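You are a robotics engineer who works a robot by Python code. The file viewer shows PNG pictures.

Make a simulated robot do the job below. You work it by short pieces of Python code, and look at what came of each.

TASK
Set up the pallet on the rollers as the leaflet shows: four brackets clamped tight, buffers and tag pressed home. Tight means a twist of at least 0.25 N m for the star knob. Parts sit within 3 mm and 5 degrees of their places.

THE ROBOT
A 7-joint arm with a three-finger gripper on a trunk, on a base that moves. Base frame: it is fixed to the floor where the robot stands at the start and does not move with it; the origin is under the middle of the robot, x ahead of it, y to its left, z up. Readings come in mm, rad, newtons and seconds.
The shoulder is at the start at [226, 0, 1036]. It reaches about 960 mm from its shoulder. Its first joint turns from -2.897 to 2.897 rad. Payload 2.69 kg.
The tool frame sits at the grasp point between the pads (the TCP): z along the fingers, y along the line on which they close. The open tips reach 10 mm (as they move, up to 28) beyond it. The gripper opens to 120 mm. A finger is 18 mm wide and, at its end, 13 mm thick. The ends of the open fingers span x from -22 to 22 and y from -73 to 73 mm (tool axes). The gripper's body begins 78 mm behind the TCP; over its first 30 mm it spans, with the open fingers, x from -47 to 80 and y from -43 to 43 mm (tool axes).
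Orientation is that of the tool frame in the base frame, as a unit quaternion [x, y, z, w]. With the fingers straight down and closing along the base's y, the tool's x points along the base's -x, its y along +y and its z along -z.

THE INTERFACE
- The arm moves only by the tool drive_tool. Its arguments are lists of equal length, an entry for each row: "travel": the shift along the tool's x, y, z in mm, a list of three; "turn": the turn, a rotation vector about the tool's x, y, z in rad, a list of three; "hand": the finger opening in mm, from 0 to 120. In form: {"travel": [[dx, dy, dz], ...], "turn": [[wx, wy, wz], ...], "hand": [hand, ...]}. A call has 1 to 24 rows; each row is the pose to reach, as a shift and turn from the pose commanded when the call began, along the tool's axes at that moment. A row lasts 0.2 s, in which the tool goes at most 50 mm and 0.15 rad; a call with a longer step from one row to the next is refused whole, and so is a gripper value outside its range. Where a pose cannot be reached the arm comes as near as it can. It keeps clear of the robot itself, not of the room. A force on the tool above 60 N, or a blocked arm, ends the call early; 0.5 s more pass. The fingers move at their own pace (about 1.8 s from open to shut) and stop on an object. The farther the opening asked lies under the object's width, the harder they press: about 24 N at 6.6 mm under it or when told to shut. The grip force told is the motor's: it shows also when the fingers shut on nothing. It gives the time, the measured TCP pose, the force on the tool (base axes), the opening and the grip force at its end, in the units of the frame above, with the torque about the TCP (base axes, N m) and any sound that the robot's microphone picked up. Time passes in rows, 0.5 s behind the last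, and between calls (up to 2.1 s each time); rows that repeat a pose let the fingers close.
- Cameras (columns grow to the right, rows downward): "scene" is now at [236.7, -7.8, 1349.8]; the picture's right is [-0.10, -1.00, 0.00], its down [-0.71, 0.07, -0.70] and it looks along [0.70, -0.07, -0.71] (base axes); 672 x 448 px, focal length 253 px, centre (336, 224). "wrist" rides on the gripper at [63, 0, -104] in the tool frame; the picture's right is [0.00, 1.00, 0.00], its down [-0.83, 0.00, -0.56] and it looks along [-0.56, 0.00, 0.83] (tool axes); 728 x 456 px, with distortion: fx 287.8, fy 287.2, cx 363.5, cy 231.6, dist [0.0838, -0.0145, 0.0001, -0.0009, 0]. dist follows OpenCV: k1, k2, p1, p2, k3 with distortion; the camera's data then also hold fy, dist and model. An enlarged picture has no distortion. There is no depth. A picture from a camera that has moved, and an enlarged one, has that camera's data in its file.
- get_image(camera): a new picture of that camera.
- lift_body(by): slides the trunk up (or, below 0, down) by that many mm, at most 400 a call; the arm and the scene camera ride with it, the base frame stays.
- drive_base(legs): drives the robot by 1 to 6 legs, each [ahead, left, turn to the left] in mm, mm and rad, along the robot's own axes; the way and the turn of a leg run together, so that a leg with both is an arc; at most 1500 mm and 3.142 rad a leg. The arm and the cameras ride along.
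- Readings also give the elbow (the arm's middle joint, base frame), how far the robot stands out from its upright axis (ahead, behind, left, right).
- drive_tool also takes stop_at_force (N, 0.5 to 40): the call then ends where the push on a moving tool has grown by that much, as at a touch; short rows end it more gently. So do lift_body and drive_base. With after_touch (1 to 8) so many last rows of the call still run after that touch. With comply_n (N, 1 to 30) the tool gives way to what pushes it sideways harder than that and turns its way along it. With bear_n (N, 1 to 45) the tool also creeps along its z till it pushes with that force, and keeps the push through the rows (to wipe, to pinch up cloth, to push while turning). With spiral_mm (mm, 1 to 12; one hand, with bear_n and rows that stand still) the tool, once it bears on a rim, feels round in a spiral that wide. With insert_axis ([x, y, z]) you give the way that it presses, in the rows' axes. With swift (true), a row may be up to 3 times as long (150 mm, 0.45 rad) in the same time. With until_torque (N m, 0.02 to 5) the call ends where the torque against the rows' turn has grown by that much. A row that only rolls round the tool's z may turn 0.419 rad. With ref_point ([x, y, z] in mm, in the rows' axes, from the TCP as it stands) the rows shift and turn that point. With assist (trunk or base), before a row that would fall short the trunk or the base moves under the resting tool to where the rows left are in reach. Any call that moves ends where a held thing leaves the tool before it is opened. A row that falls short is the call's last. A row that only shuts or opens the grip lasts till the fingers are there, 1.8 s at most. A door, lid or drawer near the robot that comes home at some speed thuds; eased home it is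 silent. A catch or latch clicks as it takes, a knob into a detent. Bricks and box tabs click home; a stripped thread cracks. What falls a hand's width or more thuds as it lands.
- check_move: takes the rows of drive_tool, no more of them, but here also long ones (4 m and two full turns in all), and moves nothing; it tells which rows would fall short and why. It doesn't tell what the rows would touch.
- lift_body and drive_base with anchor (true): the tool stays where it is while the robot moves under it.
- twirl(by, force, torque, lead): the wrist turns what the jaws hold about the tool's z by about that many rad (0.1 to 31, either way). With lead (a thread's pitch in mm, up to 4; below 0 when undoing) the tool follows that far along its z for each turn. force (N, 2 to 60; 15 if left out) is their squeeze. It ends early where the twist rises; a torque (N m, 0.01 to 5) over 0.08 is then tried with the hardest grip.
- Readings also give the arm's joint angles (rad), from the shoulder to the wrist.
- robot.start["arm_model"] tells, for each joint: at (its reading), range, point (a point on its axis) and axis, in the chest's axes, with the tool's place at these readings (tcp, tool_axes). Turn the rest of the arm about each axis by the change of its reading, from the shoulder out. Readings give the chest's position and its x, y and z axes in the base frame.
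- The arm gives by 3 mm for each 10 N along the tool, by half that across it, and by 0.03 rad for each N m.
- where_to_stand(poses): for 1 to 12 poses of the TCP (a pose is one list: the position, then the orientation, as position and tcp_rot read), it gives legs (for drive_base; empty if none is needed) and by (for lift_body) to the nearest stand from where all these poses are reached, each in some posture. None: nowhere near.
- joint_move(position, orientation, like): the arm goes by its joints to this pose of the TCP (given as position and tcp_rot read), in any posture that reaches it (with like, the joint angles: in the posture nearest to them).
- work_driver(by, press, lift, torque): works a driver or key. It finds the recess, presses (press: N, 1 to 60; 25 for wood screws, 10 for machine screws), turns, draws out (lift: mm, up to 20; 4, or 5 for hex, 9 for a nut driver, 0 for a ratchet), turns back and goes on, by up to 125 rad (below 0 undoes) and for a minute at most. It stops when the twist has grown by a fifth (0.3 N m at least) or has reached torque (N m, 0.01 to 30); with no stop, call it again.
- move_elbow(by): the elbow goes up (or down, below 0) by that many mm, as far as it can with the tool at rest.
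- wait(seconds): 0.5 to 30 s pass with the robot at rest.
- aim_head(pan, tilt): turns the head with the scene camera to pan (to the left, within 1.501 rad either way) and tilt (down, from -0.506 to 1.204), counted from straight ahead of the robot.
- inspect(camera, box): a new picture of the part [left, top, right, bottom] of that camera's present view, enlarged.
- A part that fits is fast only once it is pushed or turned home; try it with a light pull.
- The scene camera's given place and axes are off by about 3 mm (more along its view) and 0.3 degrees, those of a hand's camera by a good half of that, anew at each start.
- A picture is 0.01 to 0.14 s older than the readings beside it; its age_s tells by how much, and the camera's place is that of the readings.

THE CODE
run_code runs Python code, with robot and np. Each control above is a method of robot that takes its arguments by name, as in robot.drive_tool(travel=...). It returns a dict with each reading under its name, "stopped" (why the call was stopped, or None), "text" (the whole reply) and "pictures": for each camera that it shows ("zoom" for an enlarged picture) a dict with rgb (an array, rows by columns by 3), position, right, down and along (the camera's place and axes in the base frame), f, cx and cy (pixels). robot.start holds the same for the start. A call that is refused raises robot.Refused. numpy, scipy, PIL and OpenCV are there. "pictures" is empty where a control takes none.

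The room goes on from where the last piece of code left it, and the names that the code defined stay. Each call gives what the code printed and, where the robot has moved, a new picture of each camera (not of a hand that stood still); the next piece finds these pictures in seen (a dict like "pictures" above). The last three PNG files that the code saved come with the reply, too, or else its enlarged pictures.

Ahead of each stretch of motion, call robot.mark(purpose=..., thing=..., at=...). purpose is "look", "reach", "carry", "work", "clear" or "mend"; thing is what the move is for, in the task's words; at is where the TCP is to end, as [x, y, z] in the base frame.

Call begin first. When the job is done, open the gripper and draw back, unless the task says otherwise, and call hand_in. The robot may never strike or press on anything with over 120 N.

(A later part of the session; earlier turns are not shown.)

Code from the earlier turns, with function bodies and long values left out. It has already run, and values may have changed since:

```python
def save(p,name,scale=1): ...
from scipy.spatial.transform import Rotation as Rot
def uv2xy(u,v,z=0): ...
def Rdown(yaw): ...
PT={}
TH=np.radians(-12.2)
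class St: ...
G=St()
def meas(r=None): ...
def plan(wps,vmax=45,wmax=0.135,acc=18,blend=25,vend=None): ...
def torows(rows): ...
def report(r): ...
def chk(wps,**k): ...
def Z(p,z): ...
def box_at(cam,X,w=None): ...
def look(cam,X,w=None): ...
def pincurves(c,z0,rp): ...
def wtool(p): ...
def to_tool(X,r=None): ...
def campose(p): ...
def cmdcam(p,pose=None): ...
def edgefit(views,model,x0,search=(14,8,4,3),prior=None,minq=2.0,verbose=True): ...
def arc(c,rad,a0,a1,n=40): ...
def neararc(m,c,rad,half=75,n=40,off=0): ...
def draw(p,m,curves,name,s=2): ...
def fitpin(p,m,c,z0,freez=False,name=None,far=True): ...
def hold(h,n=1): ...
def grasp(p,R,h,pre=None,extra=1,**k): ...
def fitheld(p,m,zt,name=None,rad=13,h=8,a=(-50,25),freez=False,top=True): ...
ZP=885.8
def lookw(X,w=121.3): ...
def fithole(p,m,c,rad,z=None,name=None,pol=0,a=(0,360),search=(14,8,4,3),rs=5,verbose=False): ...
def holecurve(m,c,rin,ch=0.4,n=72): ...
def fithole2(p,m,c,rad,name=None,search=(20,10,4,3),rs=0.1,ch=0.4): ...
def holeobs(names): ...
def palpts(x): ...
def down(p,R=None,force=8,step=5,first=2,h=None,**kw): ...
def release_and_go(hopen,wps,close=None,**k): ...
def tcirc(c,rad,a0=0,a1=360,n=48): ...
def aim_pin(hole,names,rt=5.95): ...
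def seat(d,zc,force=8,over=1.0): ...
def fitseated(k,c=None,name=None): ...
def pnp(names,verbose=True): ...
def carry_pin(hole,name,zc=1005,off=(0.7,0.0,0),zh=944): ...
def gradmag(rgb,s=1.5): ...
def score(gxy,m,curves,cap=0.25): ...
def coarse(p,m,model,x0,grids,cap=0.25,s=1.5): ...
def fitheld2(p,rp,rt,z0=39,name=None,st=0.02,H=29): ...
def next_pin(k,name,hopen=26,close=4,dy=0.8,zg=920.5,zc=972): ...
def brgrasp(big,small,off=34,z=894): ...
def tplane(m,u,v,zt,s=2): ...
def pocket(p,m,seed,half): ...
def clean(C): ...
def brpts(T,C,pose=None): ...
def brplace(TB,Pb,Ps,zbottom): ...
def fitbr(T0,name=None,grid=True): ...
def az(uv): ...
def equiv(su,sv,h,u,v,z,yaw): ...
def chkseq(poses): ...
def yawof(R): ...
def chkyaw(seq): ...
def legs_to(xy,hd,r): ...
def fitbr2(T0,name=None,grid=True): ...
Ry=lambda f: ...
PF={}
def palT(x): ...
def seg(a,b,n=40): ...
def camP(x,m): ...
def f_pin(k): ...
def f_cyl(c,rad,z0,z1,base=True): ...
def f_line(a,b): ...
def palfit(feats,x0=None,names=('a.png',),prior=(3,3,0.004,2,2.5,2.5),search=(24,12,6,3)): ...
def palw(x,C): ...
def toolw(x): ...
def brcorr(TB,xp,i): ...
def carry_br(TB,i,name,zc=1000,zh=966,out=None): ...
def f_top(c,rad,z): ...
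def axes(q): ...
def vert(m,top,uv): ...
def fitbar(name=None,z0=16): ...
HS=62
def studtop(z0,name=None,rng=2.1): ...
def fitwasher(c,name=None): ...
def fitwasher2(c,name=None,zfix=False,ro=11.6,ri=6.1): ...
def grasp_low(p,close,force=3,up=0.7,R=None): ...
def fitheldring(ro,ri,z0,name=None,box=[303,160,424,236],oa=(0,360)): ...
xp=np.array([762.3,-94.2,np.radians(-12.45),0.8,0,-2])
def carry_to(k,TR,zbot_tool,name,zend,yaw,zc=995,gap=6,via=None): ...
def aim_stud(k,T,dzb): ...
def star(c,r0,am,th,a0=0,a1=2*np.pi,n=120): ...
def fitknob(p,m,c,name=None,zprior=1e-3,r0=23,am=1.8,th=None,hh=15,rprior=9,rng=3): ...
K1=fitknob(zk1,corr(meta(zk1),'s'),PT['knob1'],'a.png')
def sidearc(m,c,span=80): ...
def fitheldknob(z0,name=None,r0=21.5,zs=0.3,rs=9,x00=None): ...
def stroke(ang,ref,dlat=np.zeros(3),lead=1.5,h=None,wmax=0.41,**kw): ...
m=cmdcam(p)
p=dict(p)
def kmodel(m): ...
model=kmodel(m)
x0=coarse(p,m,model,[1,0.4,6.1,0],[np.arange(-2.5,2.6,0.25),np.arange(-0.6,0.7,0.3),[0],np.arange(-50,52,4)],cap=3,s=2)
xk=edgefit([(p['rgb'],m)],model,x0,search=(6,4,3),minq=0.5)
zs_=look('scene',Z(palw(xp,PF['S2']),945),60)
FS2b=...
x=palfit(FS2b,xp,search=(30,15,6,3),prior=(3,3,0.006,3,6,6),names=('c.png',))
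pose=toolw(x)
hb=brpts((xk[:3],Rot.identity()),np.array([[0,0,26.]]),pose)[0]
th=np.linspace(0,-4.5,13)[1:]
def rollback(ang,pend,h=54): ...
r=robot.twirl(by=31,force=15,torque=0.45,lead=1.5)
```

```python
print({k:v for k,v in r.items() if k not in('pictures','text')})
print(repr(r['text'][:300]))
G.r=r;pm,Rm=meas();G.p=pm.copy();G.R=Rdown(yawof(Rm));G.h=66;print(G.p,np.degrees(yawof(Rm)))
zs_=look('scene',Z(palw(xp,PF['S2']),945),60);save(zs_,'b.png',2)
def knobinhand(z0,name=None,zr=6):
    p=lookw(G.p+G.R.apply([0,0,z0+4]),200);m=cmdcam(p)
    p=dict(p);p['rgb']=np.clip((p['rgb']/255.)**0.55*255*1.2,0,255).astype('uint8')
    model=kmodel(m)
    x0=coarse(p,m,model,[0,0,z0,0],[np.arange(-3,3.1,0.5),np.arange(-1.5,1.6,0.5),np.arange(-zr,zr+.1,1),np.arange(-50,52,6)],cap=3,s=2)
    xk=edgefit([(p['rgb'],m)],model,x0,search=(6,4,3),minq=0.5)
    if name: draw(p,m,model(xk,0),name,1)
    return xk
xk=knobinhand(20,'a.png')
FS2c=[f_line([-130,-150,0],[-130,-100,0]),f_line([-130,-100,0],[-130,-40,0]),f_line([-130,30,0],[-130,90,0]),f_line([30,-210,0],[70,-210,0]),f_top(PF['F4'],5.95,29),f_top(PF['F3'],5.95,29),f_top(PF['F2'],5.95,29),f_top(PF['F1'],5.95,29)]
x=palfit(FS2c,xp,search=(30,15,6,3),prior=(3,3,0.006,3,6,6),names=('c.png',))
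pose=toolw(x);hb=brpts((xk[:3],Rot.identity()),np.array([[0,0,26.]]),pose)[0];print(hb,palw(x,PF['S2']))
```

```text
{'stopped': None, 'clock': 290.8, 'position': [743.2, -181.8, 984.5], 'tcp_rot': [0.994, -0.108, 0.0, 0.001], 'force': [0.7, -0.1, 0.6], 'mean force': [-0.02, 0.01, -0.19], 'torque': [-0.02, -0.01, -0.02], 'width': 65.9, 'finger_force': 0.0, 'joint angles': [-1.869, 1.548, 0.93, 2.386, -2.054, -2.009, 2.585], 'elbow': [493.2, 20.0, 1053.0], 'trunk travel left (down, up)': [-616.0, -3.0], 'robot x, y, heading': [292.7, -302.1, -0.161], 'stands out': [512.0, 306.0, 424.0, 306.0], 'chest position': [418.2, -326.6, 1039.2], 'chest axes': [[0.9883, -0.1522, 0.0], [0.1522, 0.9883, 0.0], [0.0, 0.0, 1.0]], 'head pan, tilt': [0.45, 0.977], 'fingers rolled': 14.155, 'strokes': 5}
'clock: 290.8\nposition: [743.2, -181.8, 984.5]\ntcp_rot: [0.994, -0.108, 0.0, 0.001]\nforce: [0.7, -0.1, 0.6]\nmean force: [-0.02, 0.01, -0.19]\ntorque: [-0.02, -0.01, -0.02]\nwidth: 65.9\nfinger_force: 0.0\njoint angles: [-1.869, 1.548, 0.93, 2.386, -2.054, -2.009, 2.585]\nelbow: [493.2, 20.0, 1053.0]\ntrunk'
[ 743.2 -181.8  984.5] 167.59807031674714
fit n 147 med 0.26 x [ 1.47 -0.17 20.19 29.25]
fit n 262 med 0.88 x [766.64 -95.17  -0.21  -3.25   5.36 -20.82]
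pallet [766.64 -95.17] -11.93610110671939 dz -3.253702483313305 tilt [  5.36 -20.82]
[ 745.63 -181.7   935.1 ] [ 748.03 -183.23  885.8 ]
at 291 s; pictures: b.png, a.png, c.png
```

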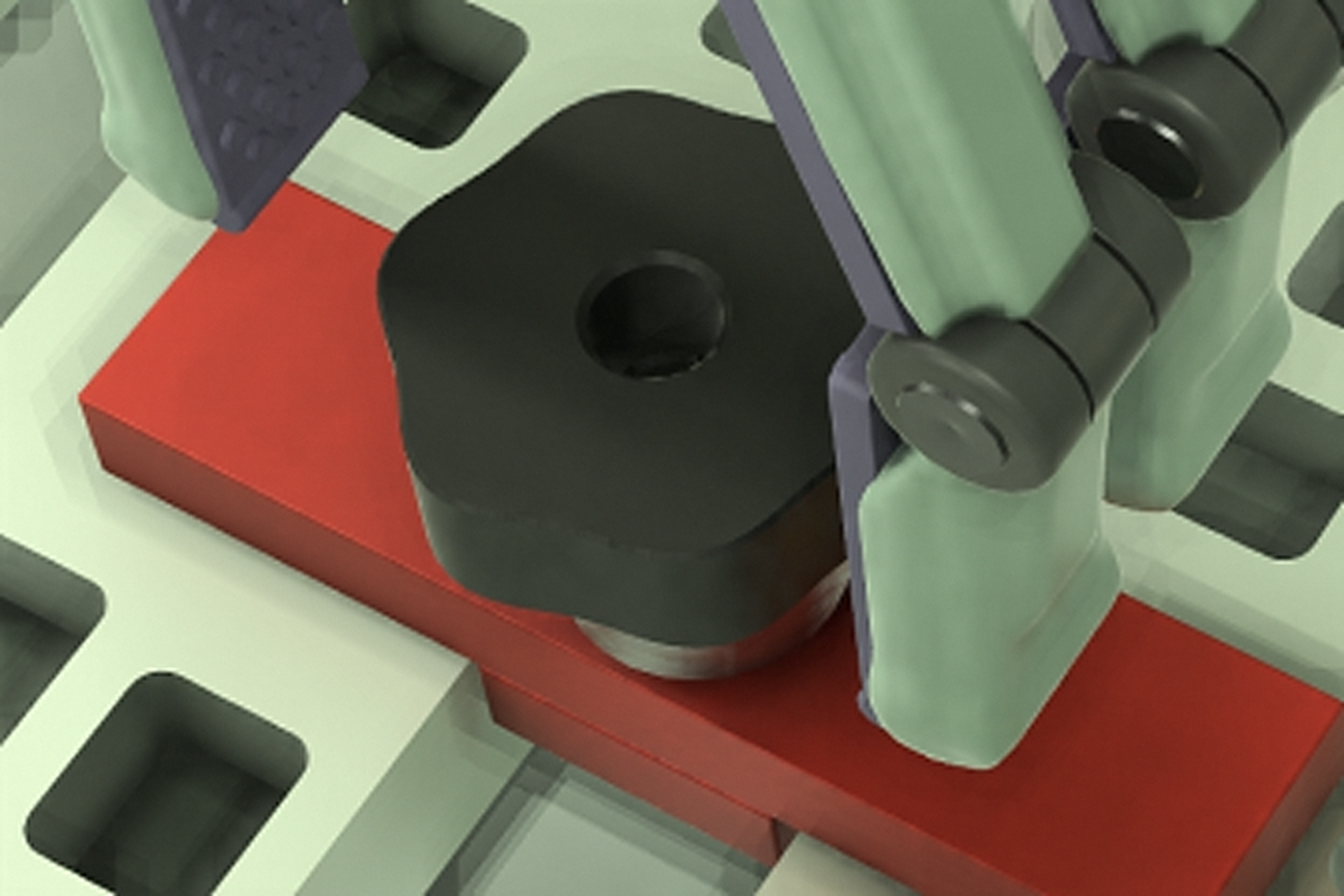

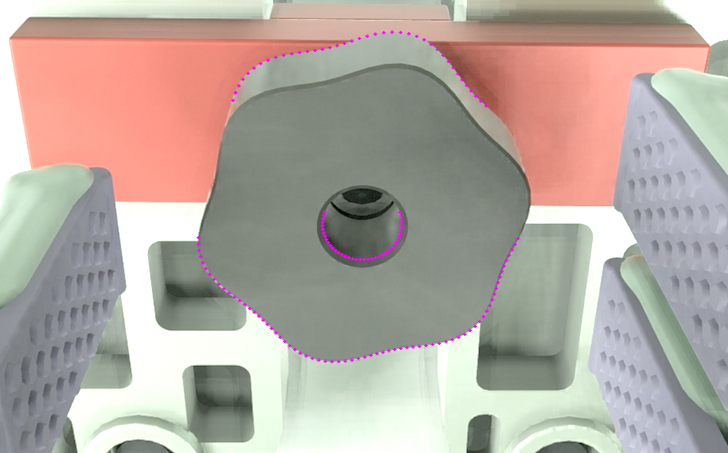

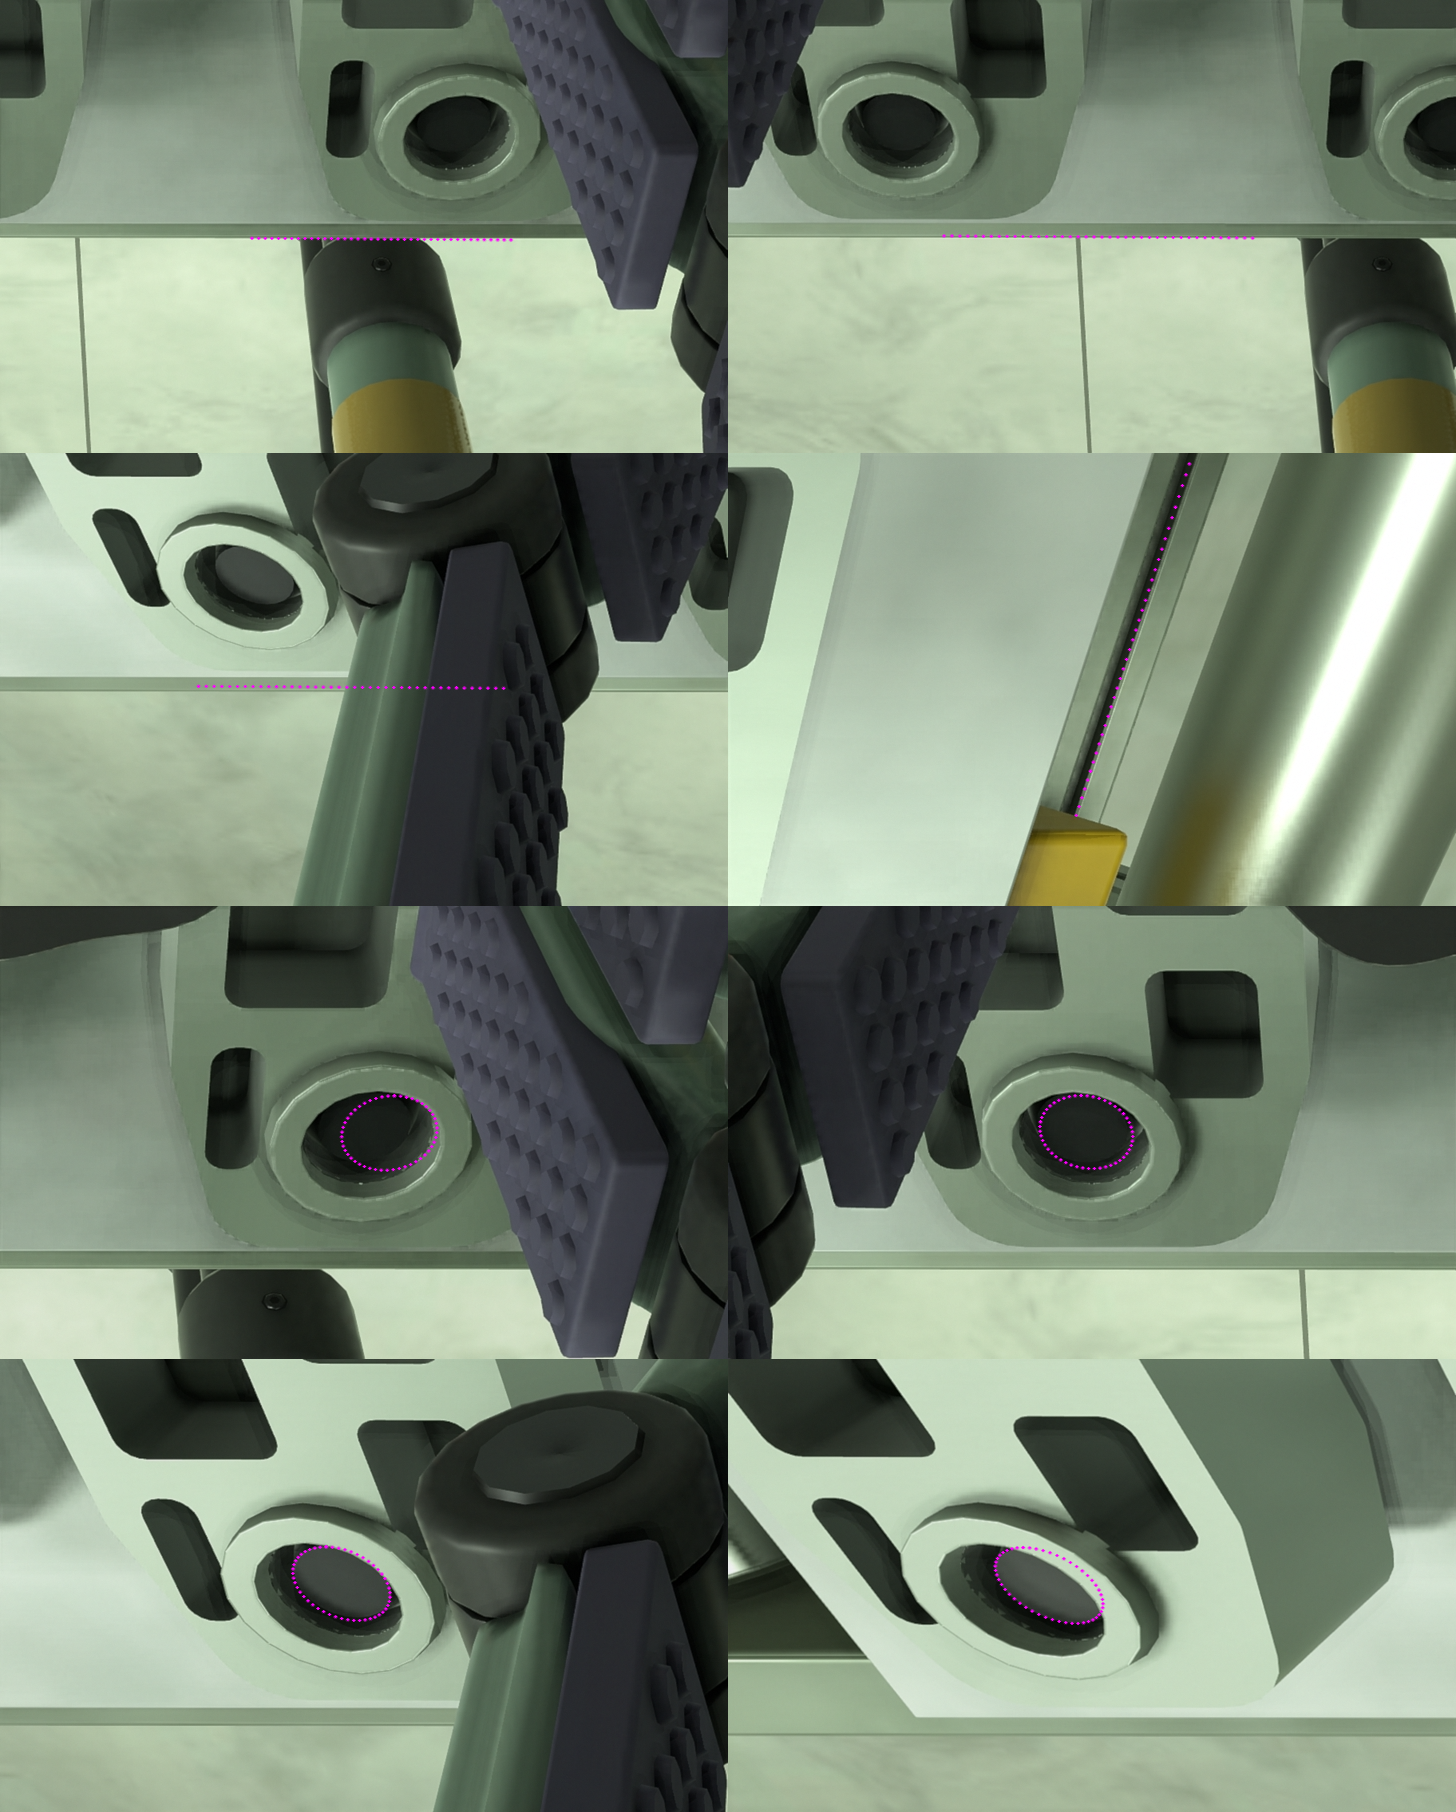

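```python
G.p=np.array([743.4,-182.3,984.4])
th=np.linspace(0,-4.7,13)[1:]
print(robot.check_move(travel=[[0,0,float(-t/4.7*15)] for t in th],turn=[[0,0,float(t)] for t in th],hand=[54]*12)['text'])
def rollback(ang,pend,h=54,first=True):
    n=int(np.ceil(abs(ang)/0.41))+1;w=np.r_[0.5,np.ones(n-2),0.5];f=np.cumsum(w)/w.sum()
    D=G.R.inv().apply(pend-G.p);k=int(first)
    r=robot.drive_tool(travel=[[0,0,0]]*k+[[float(a) for a in D*t] for t in f],turn=[[0,0,0]]*k+[[0,0,float(ang*t)] for t in f],hand=[h]*(n+k))
    G.p=np.array(pend,float);G.R=G.R*Rot.from_rotvec([0,0,ang]);G.h=h;G.r=r;report(r);return r
robot.mark(purpose='work',thing='first star knob',at=[743.5,-182.2,966])
r=rollback(-4.7,np.array([743.5,-182.2,969.5]),first=False)
xk=knobinhand(5,'a.png',3)
x,d=aim_stud('S2',(xk[:3],Rot.identity()),26)
```

```text
every row is in reach
t 293.7 pos [ 743.2 -183.4  970.1] err [-0.3 -1.2  0.6] rerr(mrad) [-1.24  1.57  6.28] F [-0.6, 1.0, 0.0] T [-0.07, 0.05, 0.03] w 53.9 gf 0.1 stop None
    joint angles: [-2.086, 1.869, 1.093, 2.412, -2.124, -1.646, -1.922] | joints allow a turn about the tool's z of: [5.061, 0.0]
fit n 147 med 0.25 x [ -0.18  -0.86   5.95 -23.97]
fit n 229 med 0.27 x [764.08 -93.68  -0.22   1.7    1.04   7.04]
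pallet [764.08 -93.68] -12.732847625155486 dz 1.6983691293130019 tilt [1.04 7.04]
hole [ 744.16 -182.19  939.24] stud [ 744.24 -181.46  885.8 ] to go [  0.08   0.72 -53.44]
at 294 s; pictures: scene, wrist, a.png
```

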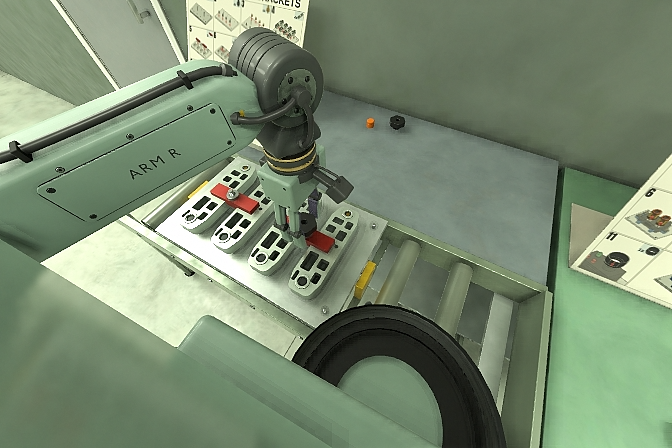

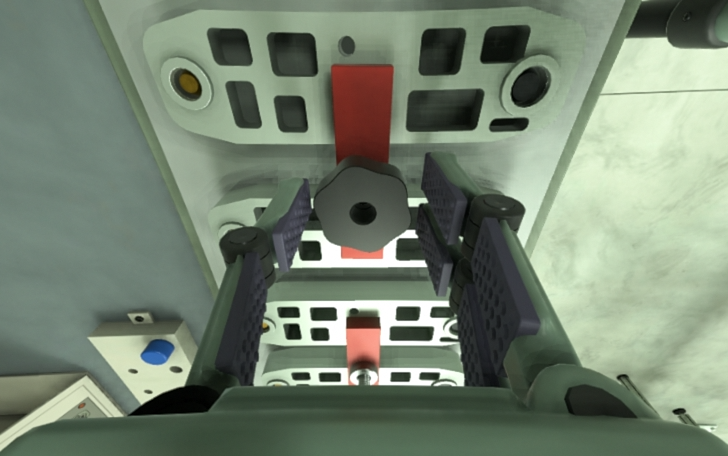

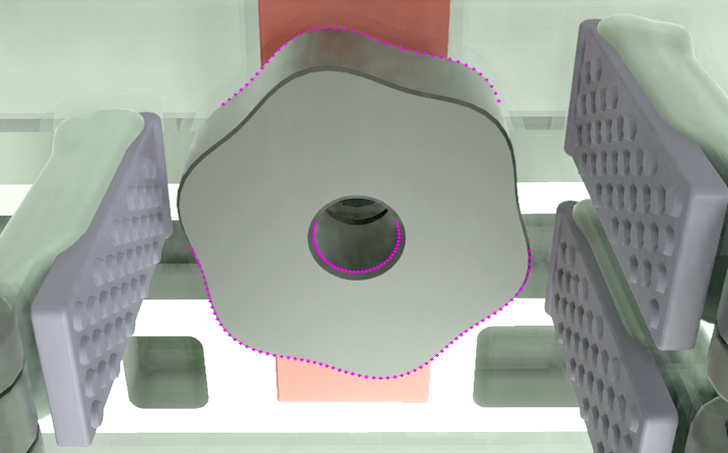

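```python
def stroke(ang,ref=(0,0.5),dlat=np.zeros(3),lead=1.5,h=30,wmax=0.41,close=True,**kw):
    n=int(np.ceil(abs(ang)/wmax))+1;w=np.r_[0.5,np.ones(n-2),0.5];th=np.cumsum(w)/w.sum()*ang
    dl=G.R.inv().apply(dlat);k=int(close)
    tr=[[float(dl[0]*min(1,(i+1)/3)),float(dl[1]*min(1,(i+1)/3)),float(t*lead/2/np.pi)] for i,t in enumerate(th)]
    y0=yawof(meas()[1])
    r=robot.drive_tool(travel=[[0,0,0]]*k+tr,turn=[[0,0,0]]*k+[[0,0,float(t)] for t in th],hand=[h]*(n+k),ref_point=[float(ref[0]),float(ref[1]),0.],**kw)
    G.r=r;done=ang
    if r['stopped']:
        done=(y0-yawof(meas()[1])+0.3)%(2*np.pi)-0.3;print('   turned',done)
    ref3=np.array([ref[0],ref[1],0.]);c=G.p+G.R.apply(ref3+[dl[0],dl[1],done*lead/2/np.pi]);G.R=G.R*Rot.from_rotvec([0,0,done]);G.p=c-G.R.apply(ref3);G.h=h;report(r)
    return r,done
def back(done,h=54):
    c=G.p+G.R.apply([0,0.5,0]);R2=G.R*Rot.from_rotvec([0,0,-done])
    return rollback(-done,c-R2.apply([0,0.5,0]),h)
r,dn=stroke(4.8,dlat=np.array([0.8,-0.1,0]),until_torque=0.15)
if not r['stopped']:
    back(dn)
    r,dn=stroke(4.8,until_torque=0.15)
    if not r['stopped']:
        back(dn)
        xk=knobinhand(5,'a.png',3)
        x,d=aim_stud('S2',(xk[:3],Rot.identity()),26)
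```

```text
t 297.4 pos [ 744.8 -182.5  968.7] err [ 0.83 -0.79  0.35] rerr(mrad) [-0.32 -1.98 -4.96] F [0.0, 0.0, 0.5] T [0.02, -0.01, 0.07] w 44.4 gf 23.9 stop None
    joint angles: [-2.002, 1.726, 1.049, 2.409, -2.07, -1.785, 2.803] | joints allow a turn about the tool's z of: [0.175, -0.698]
t 300.8 pos [ 744.4 -182.8  969. ] err [ 0.1  -0.5   0.65] rerr(mrad) [1.57 1.24 6.28] F [0.0, 0.7, -0.3] T [-0.02, -0.02, 0.01] w 53.7 gf 0.0 stop None
    joint angles: [-2.091, 1.892, 1.098, 2.409, -2.131, -1.627, -1.909] | joints allow a turn about the tool's z of: [5.061, 0.0]
   turned 2.125967728846169
t 303.4 pos [ 743.8 -181.6  968.7] err [0.34 0.94 0.85] rerr(mrad) [ 0.32 -4.46  6.28] F [-0.6, 0.1, 0.4] T [-0.05, -0.04, -0.22] w 44.9 gf 24.0 stop stopped in row 9: the torque grew by the amount asked; the commanded pose is now the measured one
    joint angles: [-2.044, 1.791, 1.072, 2.412, -2.093, -1.719, 0.161] | joints allow a turn about the tool's z of: [2.967, -0.349] | stopped in row 9: the torque grew by the amount asked; the commanded pose is now the measured one
at 303 s; pictures: scene, wrist
```

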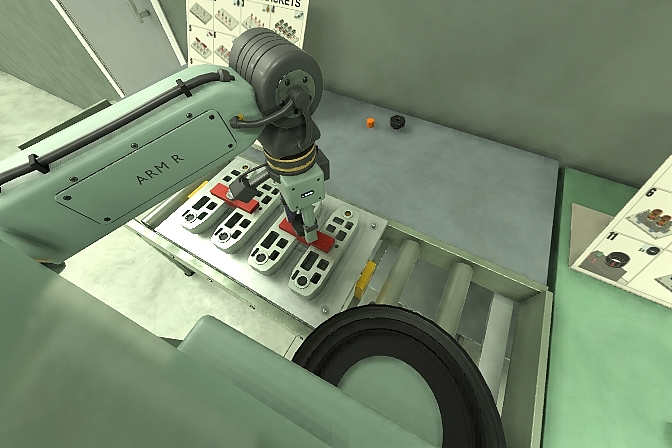

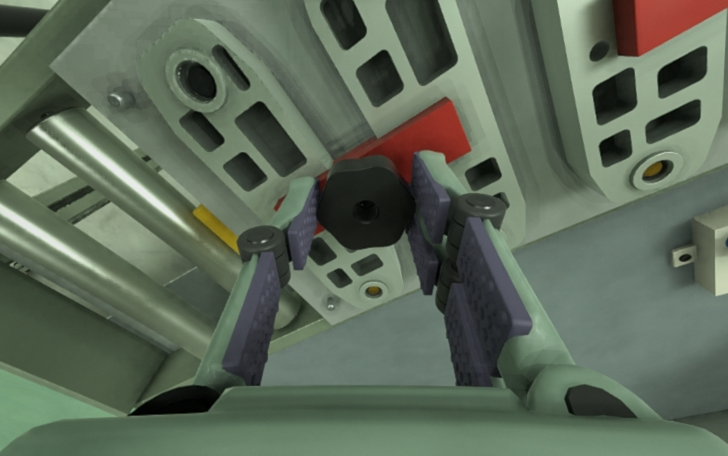

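```python
print(r['text'][:420])
pm,Rm=meas();G.p=pm.copy();G.R=Rdown(yawof(Rm))
xk=knobinhand(5,'a.png',3);print('angle now',(xk[3]/100)%(np.pi/3),'if no slip',(-0.2397+4.8)%(np.pi/3))
FS2d=[f_line([130,-40,0],[130,10,0]),f_line([130,60,0],[130,120,0]),f_line([-120,-210,0],[-60,-210,0]),f_line([-130,-205,0],[-130,-185,0]),f_top(PF['B4'],3.95,29),f_top(PF['B2'],3.95,29),f_top(PF['F4'],5.95,29),f_line([90,-210,0],[125,-210,0])]
x=palfit(FS2d,xp,search=(20,12,6,3),prior=(3,3,0.006,3,6,6),names=('c.png',))
pose=toolw(x);hb=brpts((xk[:3],Rot.identity()),np.array([[0,0,26.]]),pose)[0];print(hb,palw(x,PF['S2']))
```

```text
clock: 303.4
position: [743.8, -181.6, 968.7]
tcp_rot: [0.379, 0.925, 0.001, 0.002]
force: [-0.6, 0.1, 0.4]
torque: [-0.05, -0.04, -0.22]
width: 44.9
finger_force: 24.0
joint angles: [-2.044, 1.791, 1.072, 2.412, -2.093, -1.719, 0.161]
elbow: [437.2, -1.7, 1132.5]
joints allow a turn about the tool's z of: [2.967, -0.349]
trunk travel left (down, up): [-615.0, -1.0]
robot x, y, heading: [292.7, -302.1, -0.161]
stands
fit n 140 med 0.26 x [ 0.38  0.37  6.22 37.44]
angle now 0.3744139530107258 if no slip 0.3715097952136093
fit n 300 med 0.33 x [762.68 -94.09  -0.21   1.03   1.1   -2.1 ]
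pallet [762.68 -94.09] -12.150179813001964 dz 1.0304608772233614 tilt [ 1.1 -2.1]
[ 743.86 -181.03  937.51] [ 743.74 -182.07  885.8 ]
at 303 s; pictures: a.png, c.png
```

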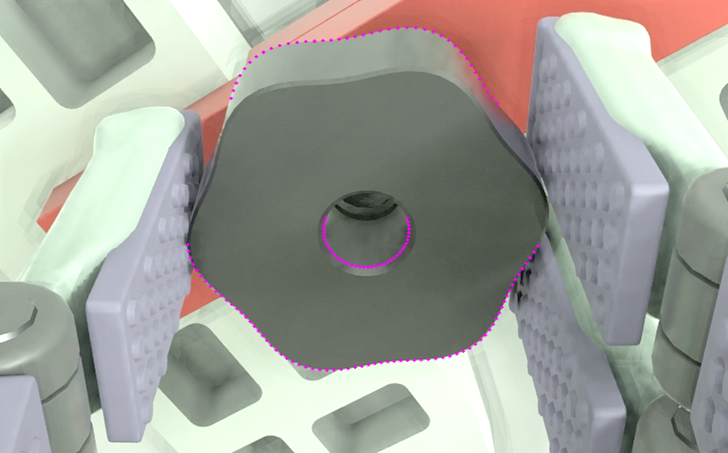

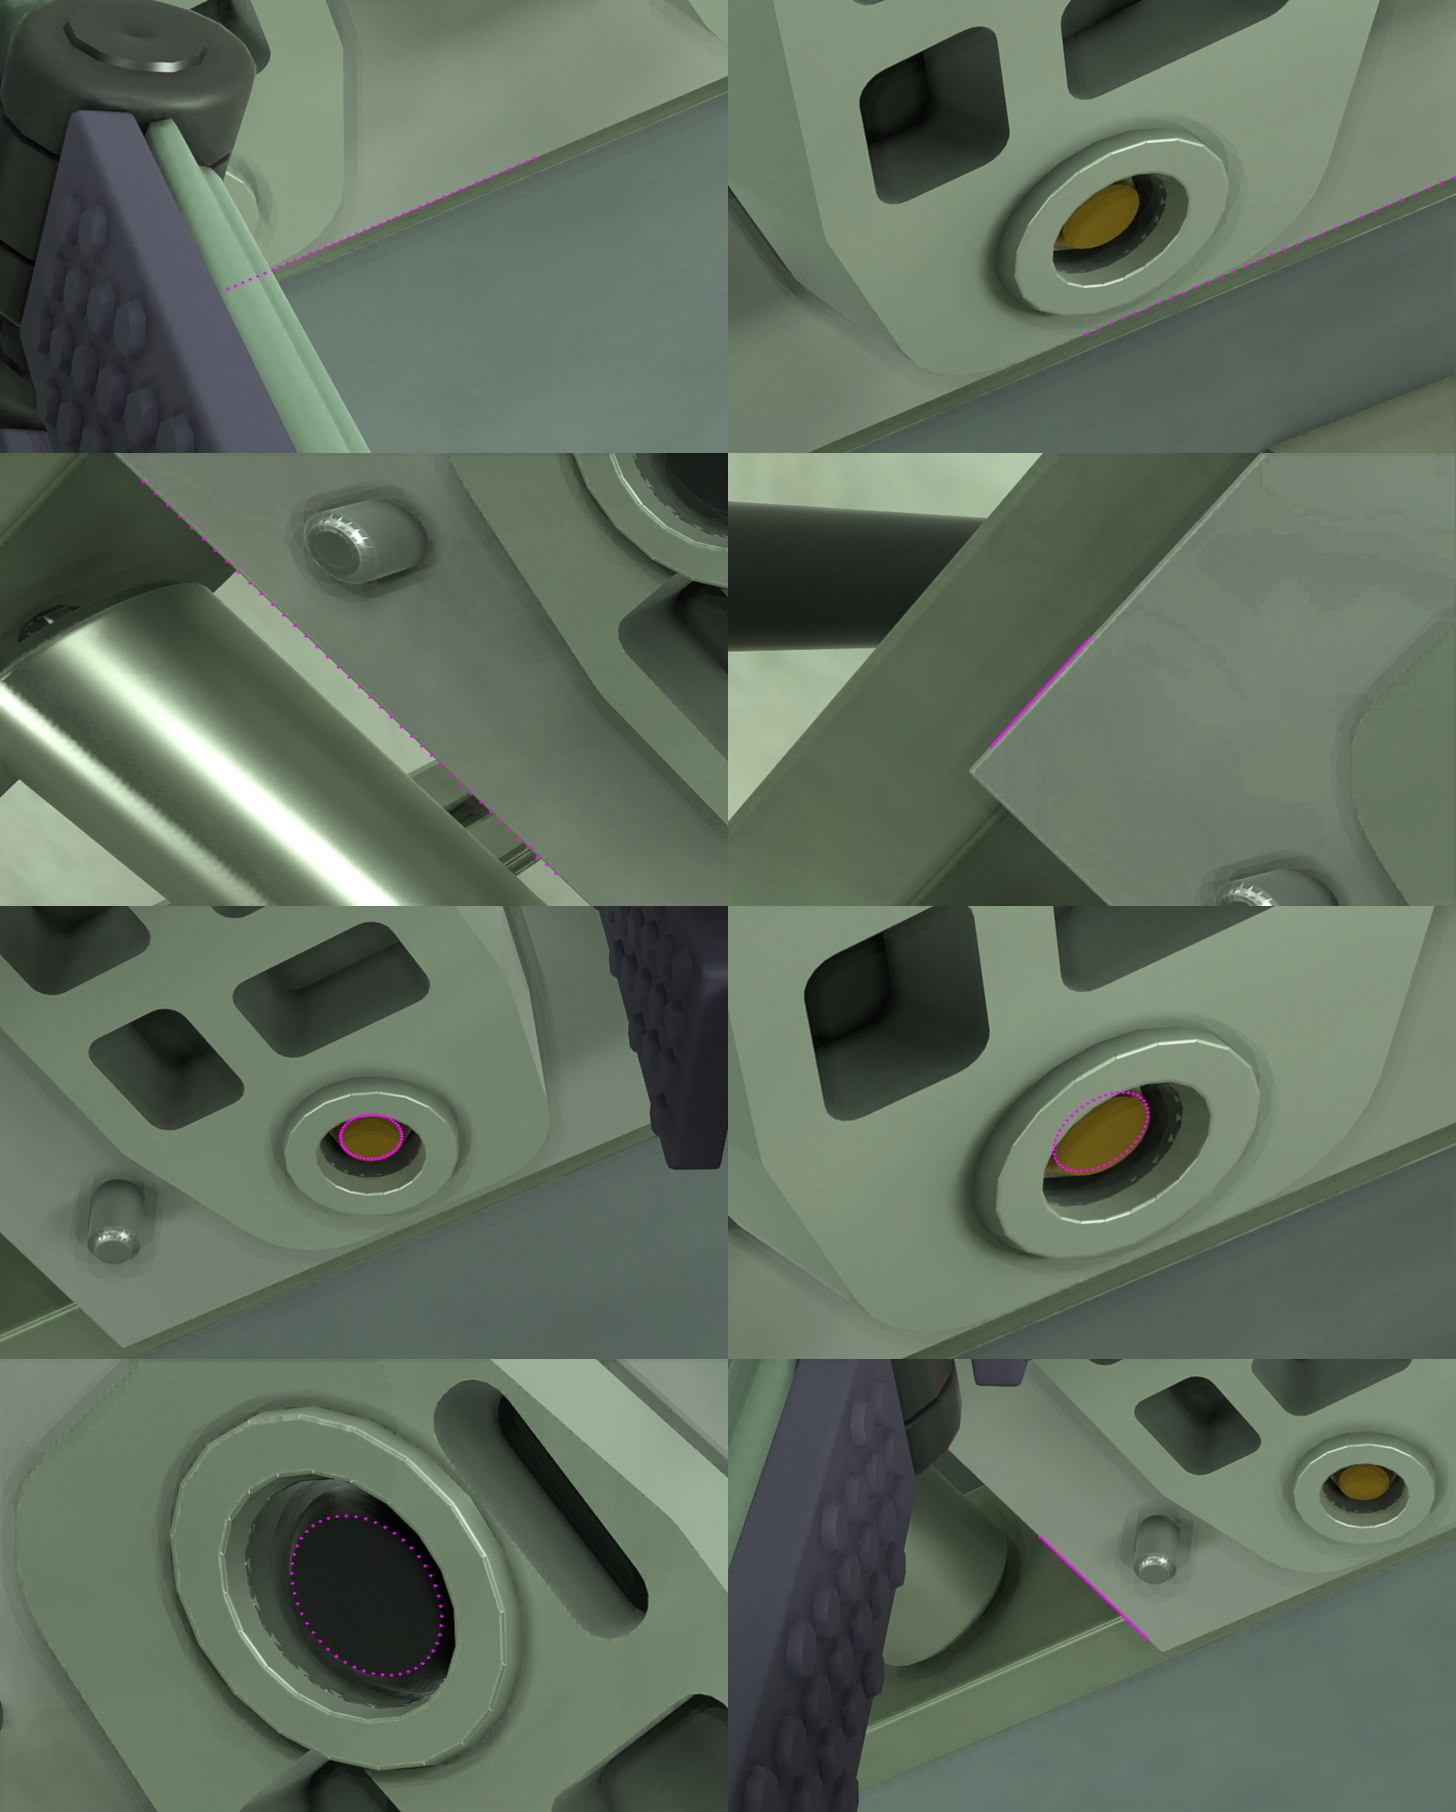

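```python
DV={}
for k in ('dB','dF'):
    p=lookw(palT(x)(PF[k]+[0,0,5]));DV[k]=(p,cmdcam(p),x.copy(),G.p.copy())
def tighten(ang,step,lim,h=30):
    n=int(round(ang/step));th=np.arange(1,n+1)*step;th=np.r_[th,th[-1],th[-1]]
    y0=yawof(meas()[1])
    r=robot.drive_tool(travel=[[0,0,float(t*1.5/2/np.pi)] for t in th],turn=[[0,0,float(t)] for t in th],hand=[h]*len(th),ref_point=[0.,0.5,0.],until_torque=lim)
    G.r=r;done=(y0-yawof(meas()[1])+0.3)%(2*np.pi)-0.3;print('   turned',done)
    if r['stopped']: pm,Rm=meas();G.p=pm.copy();G.R=Rdown(yawof(Rm))
    else: G.R=G.R*Rot.from_rotvec([0,0,th[-1]]);G.p[2]-=th[-1]*1.5/2/np.pi
    report(r);return r
r=tighten(0.2,0.04,0.62)
```

```text
turned 0.1826515312494158
t 305.6 pos [ 743.8 -181.4  968.6] err [ 0.    0.2  -0.05] rerr(mrad) [ 0.83 -2.7  17.35] F [0.0, -1.0, -0.4] T [0.11, -0.22, 0.32] w 44.9 gf 24.1 stop None
    mean force: [0.25, -1.54, 0.45] | joint angles: [-2.056, 1.812, 1.075, 2.41, -2.101, -1.698, 0.356] | joints allow a turn about the tool's z of: [2.793, -0.175]
at 306 s; pictures: scene, wrist, 557_zoom.png, 558_zoom.png
```

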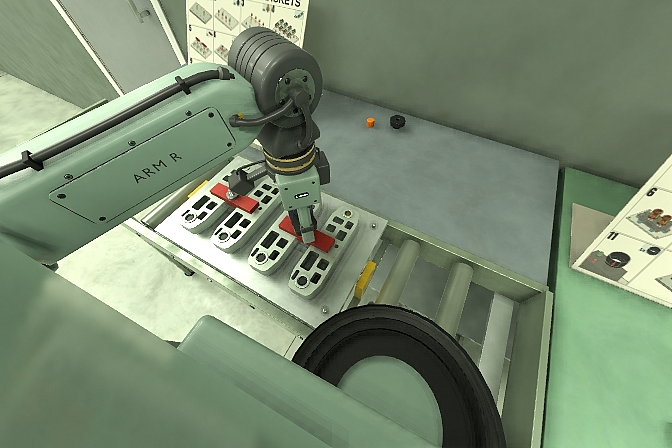

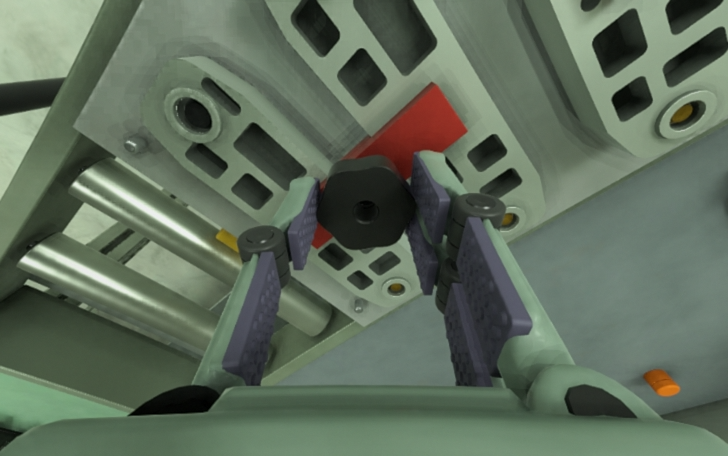

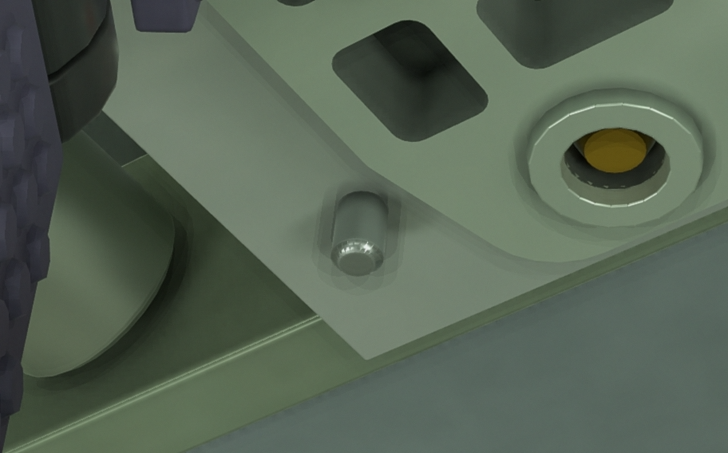

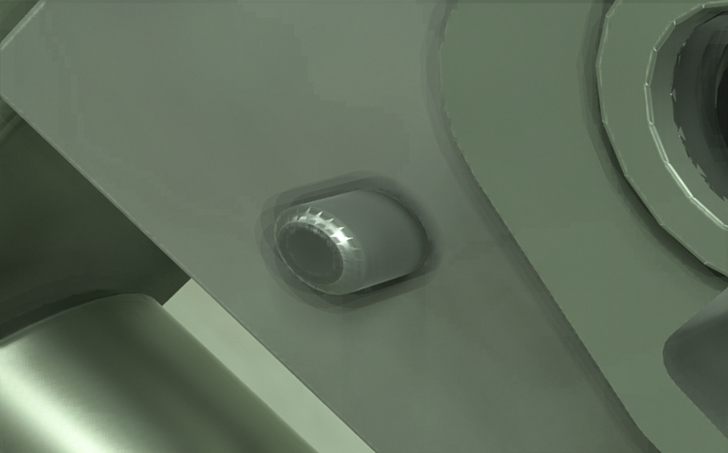

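```python
r=tighten(0.3,0.05,0.25)
xk=knobinhand(6,None,2);print('angle now',(xk[3]/100)%(np.pi/3))
```

```text
turned 0.2749986995381806
t 308.4 pos [ 743.5 -181.3  968.5] err [0. 0. 0.] rerr(mrad) [-0.69 -4.42  0.  ] F [-1.8, 0.4, 0.3] T [-0.04, -0.13, -0.21] w 44.2 gf 23.4 stop stopped in row 6: the torque grew by the amount asked; the commanded pose is now the measured one
    joint angles: [-2.053, 1.801, 1.077, 2.414, -2.094, -1.705, 0.625] | joints allow a turn about the tool's z of: [2.443, -0.349] | stopped in row 6: the torque grew by the amount asked; the commanded pose is now the measured one
fit n 148 med 0.26 x [-0.31  0.4   6.26 34.39]
angle now 0.3438680165788321
at 308 s; pictures: scene, wrist, 562_zoom.png
```

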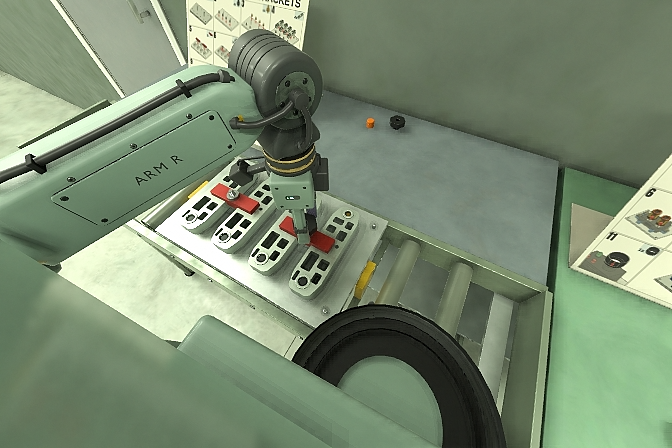

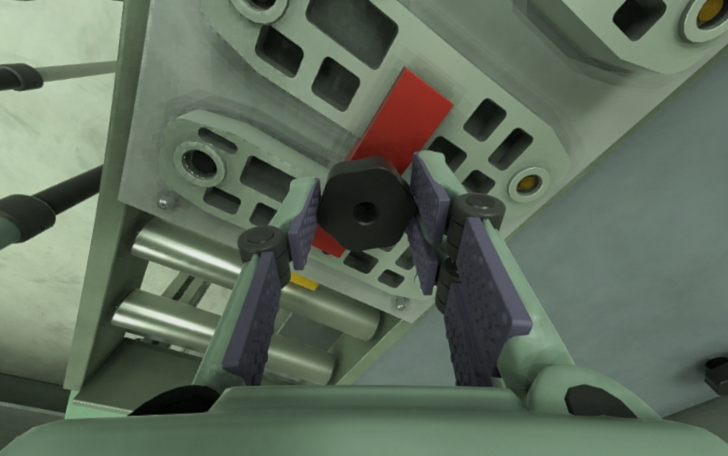

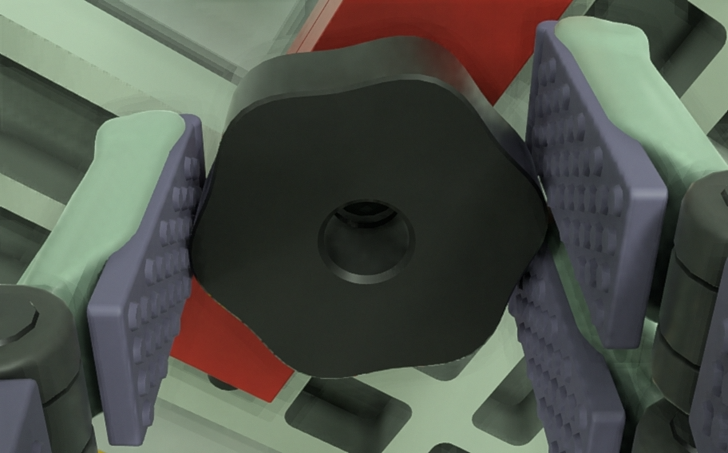

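```python
Rk=Rdown(K1[3]/100);K1c=np.array([1203.2,-288.1,890.]);tk=Z(K1c,925)-Rk.apply([0,0.5,0])
wps=[(Z(G.p,1012),None,None),(Z(tk,985)+uv2xy(-20,0),Rk,57),(tk,None,None)]
rows=plan(wps,blend=22,acc=16,vend=7,vmax=46)
t=robot.check_move(**torows(rows))['text'];print(len(rows),t);assert t.startswith('every')
robot.mark(purpose='reach',thing='second star knob',at=list(Z(tk,896.5)))
r=release_and_go(57,wps,blend=22,acc=16,vend=7,vmax=46)
xk=knobinhand(35,'a.png',4);print(G.p+G.R.apply(xk[:3]))
```

```text
17 every row is in reach
t 312.9 pos [1205.3 -283.4  929.4] err [1.94 5.17 4.4 ] rerr(mrad) [-3.61 -2.64 10.47] F [0.0, 0.6, -0.4] T [-0.04, -0.01, -0.03] w 57.1 gf 0.1 stop None
    joint angles: [-0.588, 1.813, 1.71, 0.693, -1.833, -1.665, -0.597] | joints allow a turn about the tool's z of: [3.491, -2.443]
fit n 78 med 1.26 x [ 3.17 -1.91 39.38 29.76]
[1201.   -291.42  885.62]
at 313 s; pictures: scene, wrist, a.png
```

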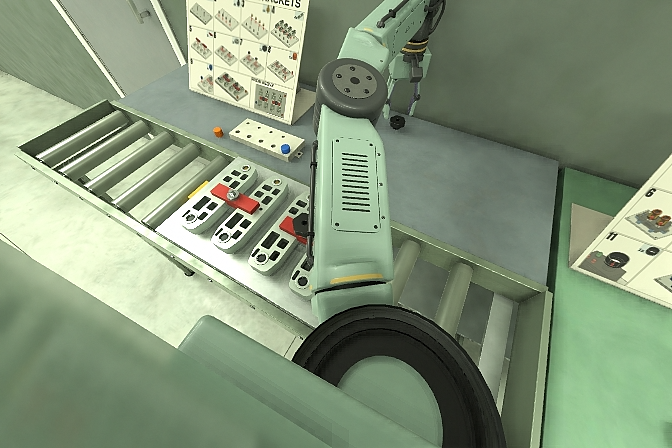

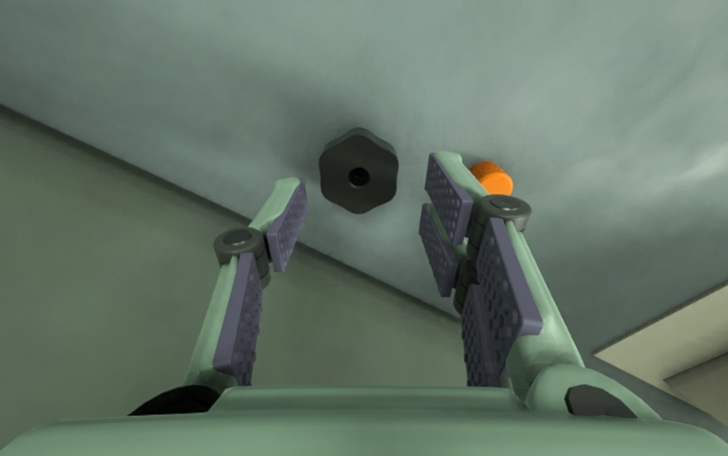

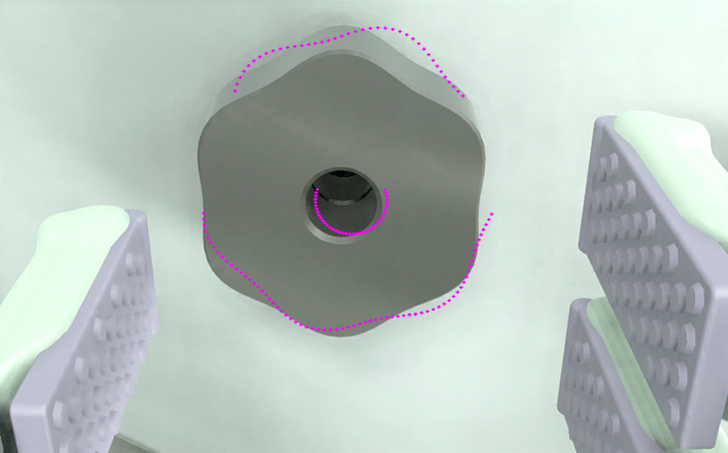

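```python
pm,Rm=meas();print(Rm.apply([0,0,1]),np.degrees(yawof(Rm)))
G.p=pm-[0.8,0,0.3];G.R=Rot.from_rotvec([-0.002,-0.002,0])*Rdown(yawof(Rm))
def knobinhand(z0,name=None,zr=4,c0=(0,0),rng=3,ths=None):
    p=lookw(G.p+G.R.apply([c0[0],c0[1],z0+4]),200);m=cmdcam(p)
    p=dict(p);p['rgb']=np.clip((p['rgb']/255.)**0.55*255*1.2,0,255).astype('uint8')
    model=kmodel(m)
    x0=coarse(p,m,model,[c0[0],c0[1],z0,0],[np.arange(-rng,rng+.1,0.5),np.arange(-rng,rng+.1,0.5),np.arange(-zr,zr+.1,1),np.arange(-50,52,6) if ths is None else ths],cap=3,s=2)
    xk=edgefit([(p['rgb'],m)],model,x0,search=(6,4,3),minq=0.5)
    if name: draw(p,m,model(xk,0),name,1)
    return xk
xk=knobinhand(39,'a.png',3,c0=(3,-3.5),ths=[0]);ck=G.p+G.R.apply(xk[:3]);print(ck)
```

```text
[ 0. -0. -1.] 19.697402688194366
fit n 150 med 0.23 x [ 3.22 -3.39 38.19  1.52]
[1202.69 -287.75  890.92]
at 313 s; pictures: a.png
```

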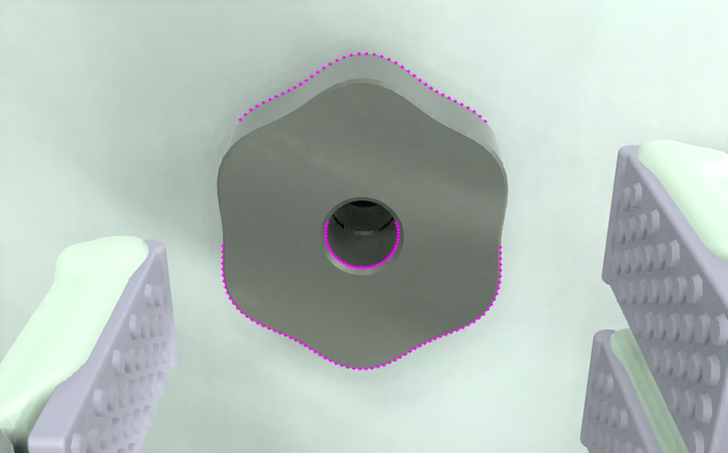

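```python
Rk=Rdown(yawof(G.R)-xk[3]/100)
tk=Z(ck,ck[2]+6.2)-Rk.apply([0,0.5,0])
r=grasp_low(tk,30,up=0,R=Rk)
xk=knobinhand(6,'a.png',3,rng=2,ths=[0])
```

```text
t 315.6 pos [1203.8 -288.9  898.1] err [ 0.95 -0.68  0.98] rerr(mrad) [ 2.3  -1.65 -1.24] F [0.0, -0.1, -0.1] T [-0.03, -0.01, 0.04] w 45.2 gf 23.7 stop None
    mean force: [0.0, 0.03, 0.04] | joint angles: [-0.611, 1.792, 1.747, 0.77, -1.848, -1.607, -0.623] | joints allow a turn about the tool's z of: [3.491, -2.443]
fit n 150 med 0.24 x [-0.77  0.48  7.24  0.24]
at 316 s; pictures: scene, wrist, a.png
```

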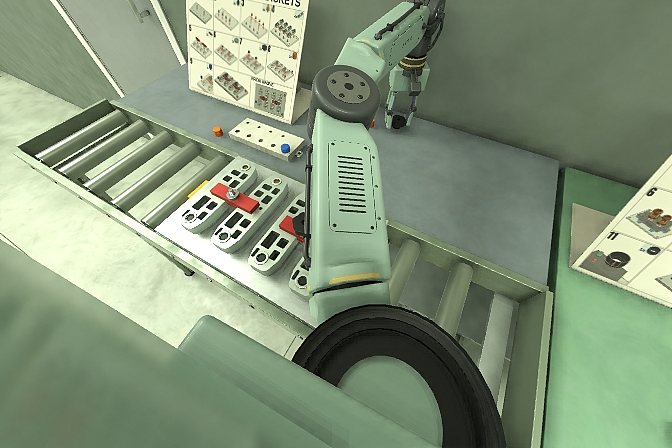

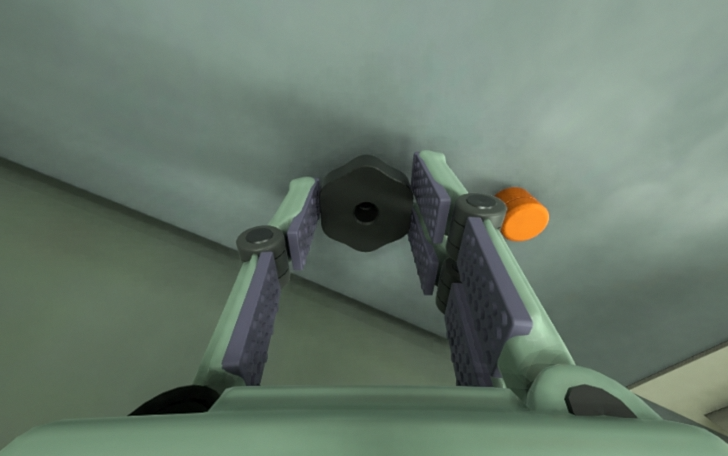

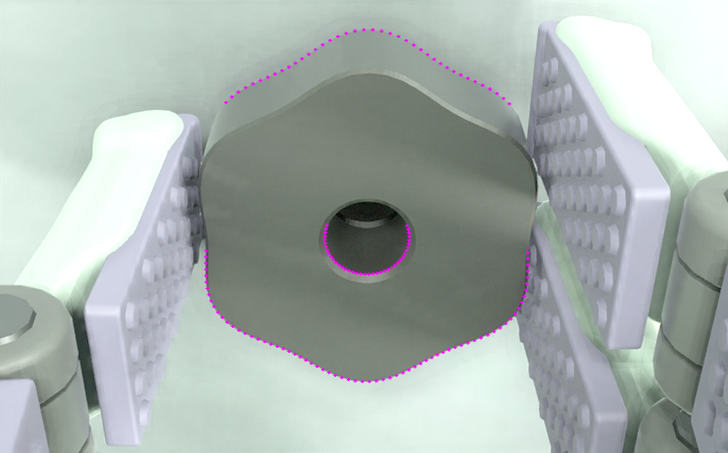

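```python
OV=lookw(PT['o2']-[0,0,8]);OVm=cmdcam(OV);save(OV,'c.png')
TK=(xk[:3].copy(),Rot.identity())
r=carry_to('S1',TK,xk[2]+26,'second star knob',ZP+HS+30,TH+np.pi/2,zc=1003,gap=5,via=[(Z(G.p,975)+uv2xy(-12,0),None,None)])
xk=knobinhand(7.2,None,1,c0=xk[:2],rng=1,ths=[0]);TK=(xk[:3].copy(),Rot.identity())
x,d=aim_stud('S1',TK,26)
```

```text
17 every row is in reach
t 319.3 pos [781.7  -7.8 985.4] err [-0.31 -0.63 -0.64] rerr(mrad) [0.   0.   0.36] F [-0.2, 1.2, 0.1] T [-0.01, -0.01, 0.0] w 45.2 gf 24.1 stop None
    joint angles: [-2.096, 1.873, 1.281, 1.948, -1.962, -1.714, -1.438] | joints allow a turn about the tool's z of: [4.538, 0.0]
fit n 142 med 0.27 x [-0.82  0.43  7.31  0.35]
fit n 276 med 0.42 x [762.97 -93.47  -0.22   0.63   3.21   4.97]
pallet [762.97 -93.47] -12.494514535574265 dz 0.6343651052670529 tilt [3.21 4.97]
hole [781.59  -6.17 953.37] stud [782.44  -5.6  885.8 ] to go [  0.85   0.57 -67.57]
at 319 s; pictures: scene, wrist, c.png
```

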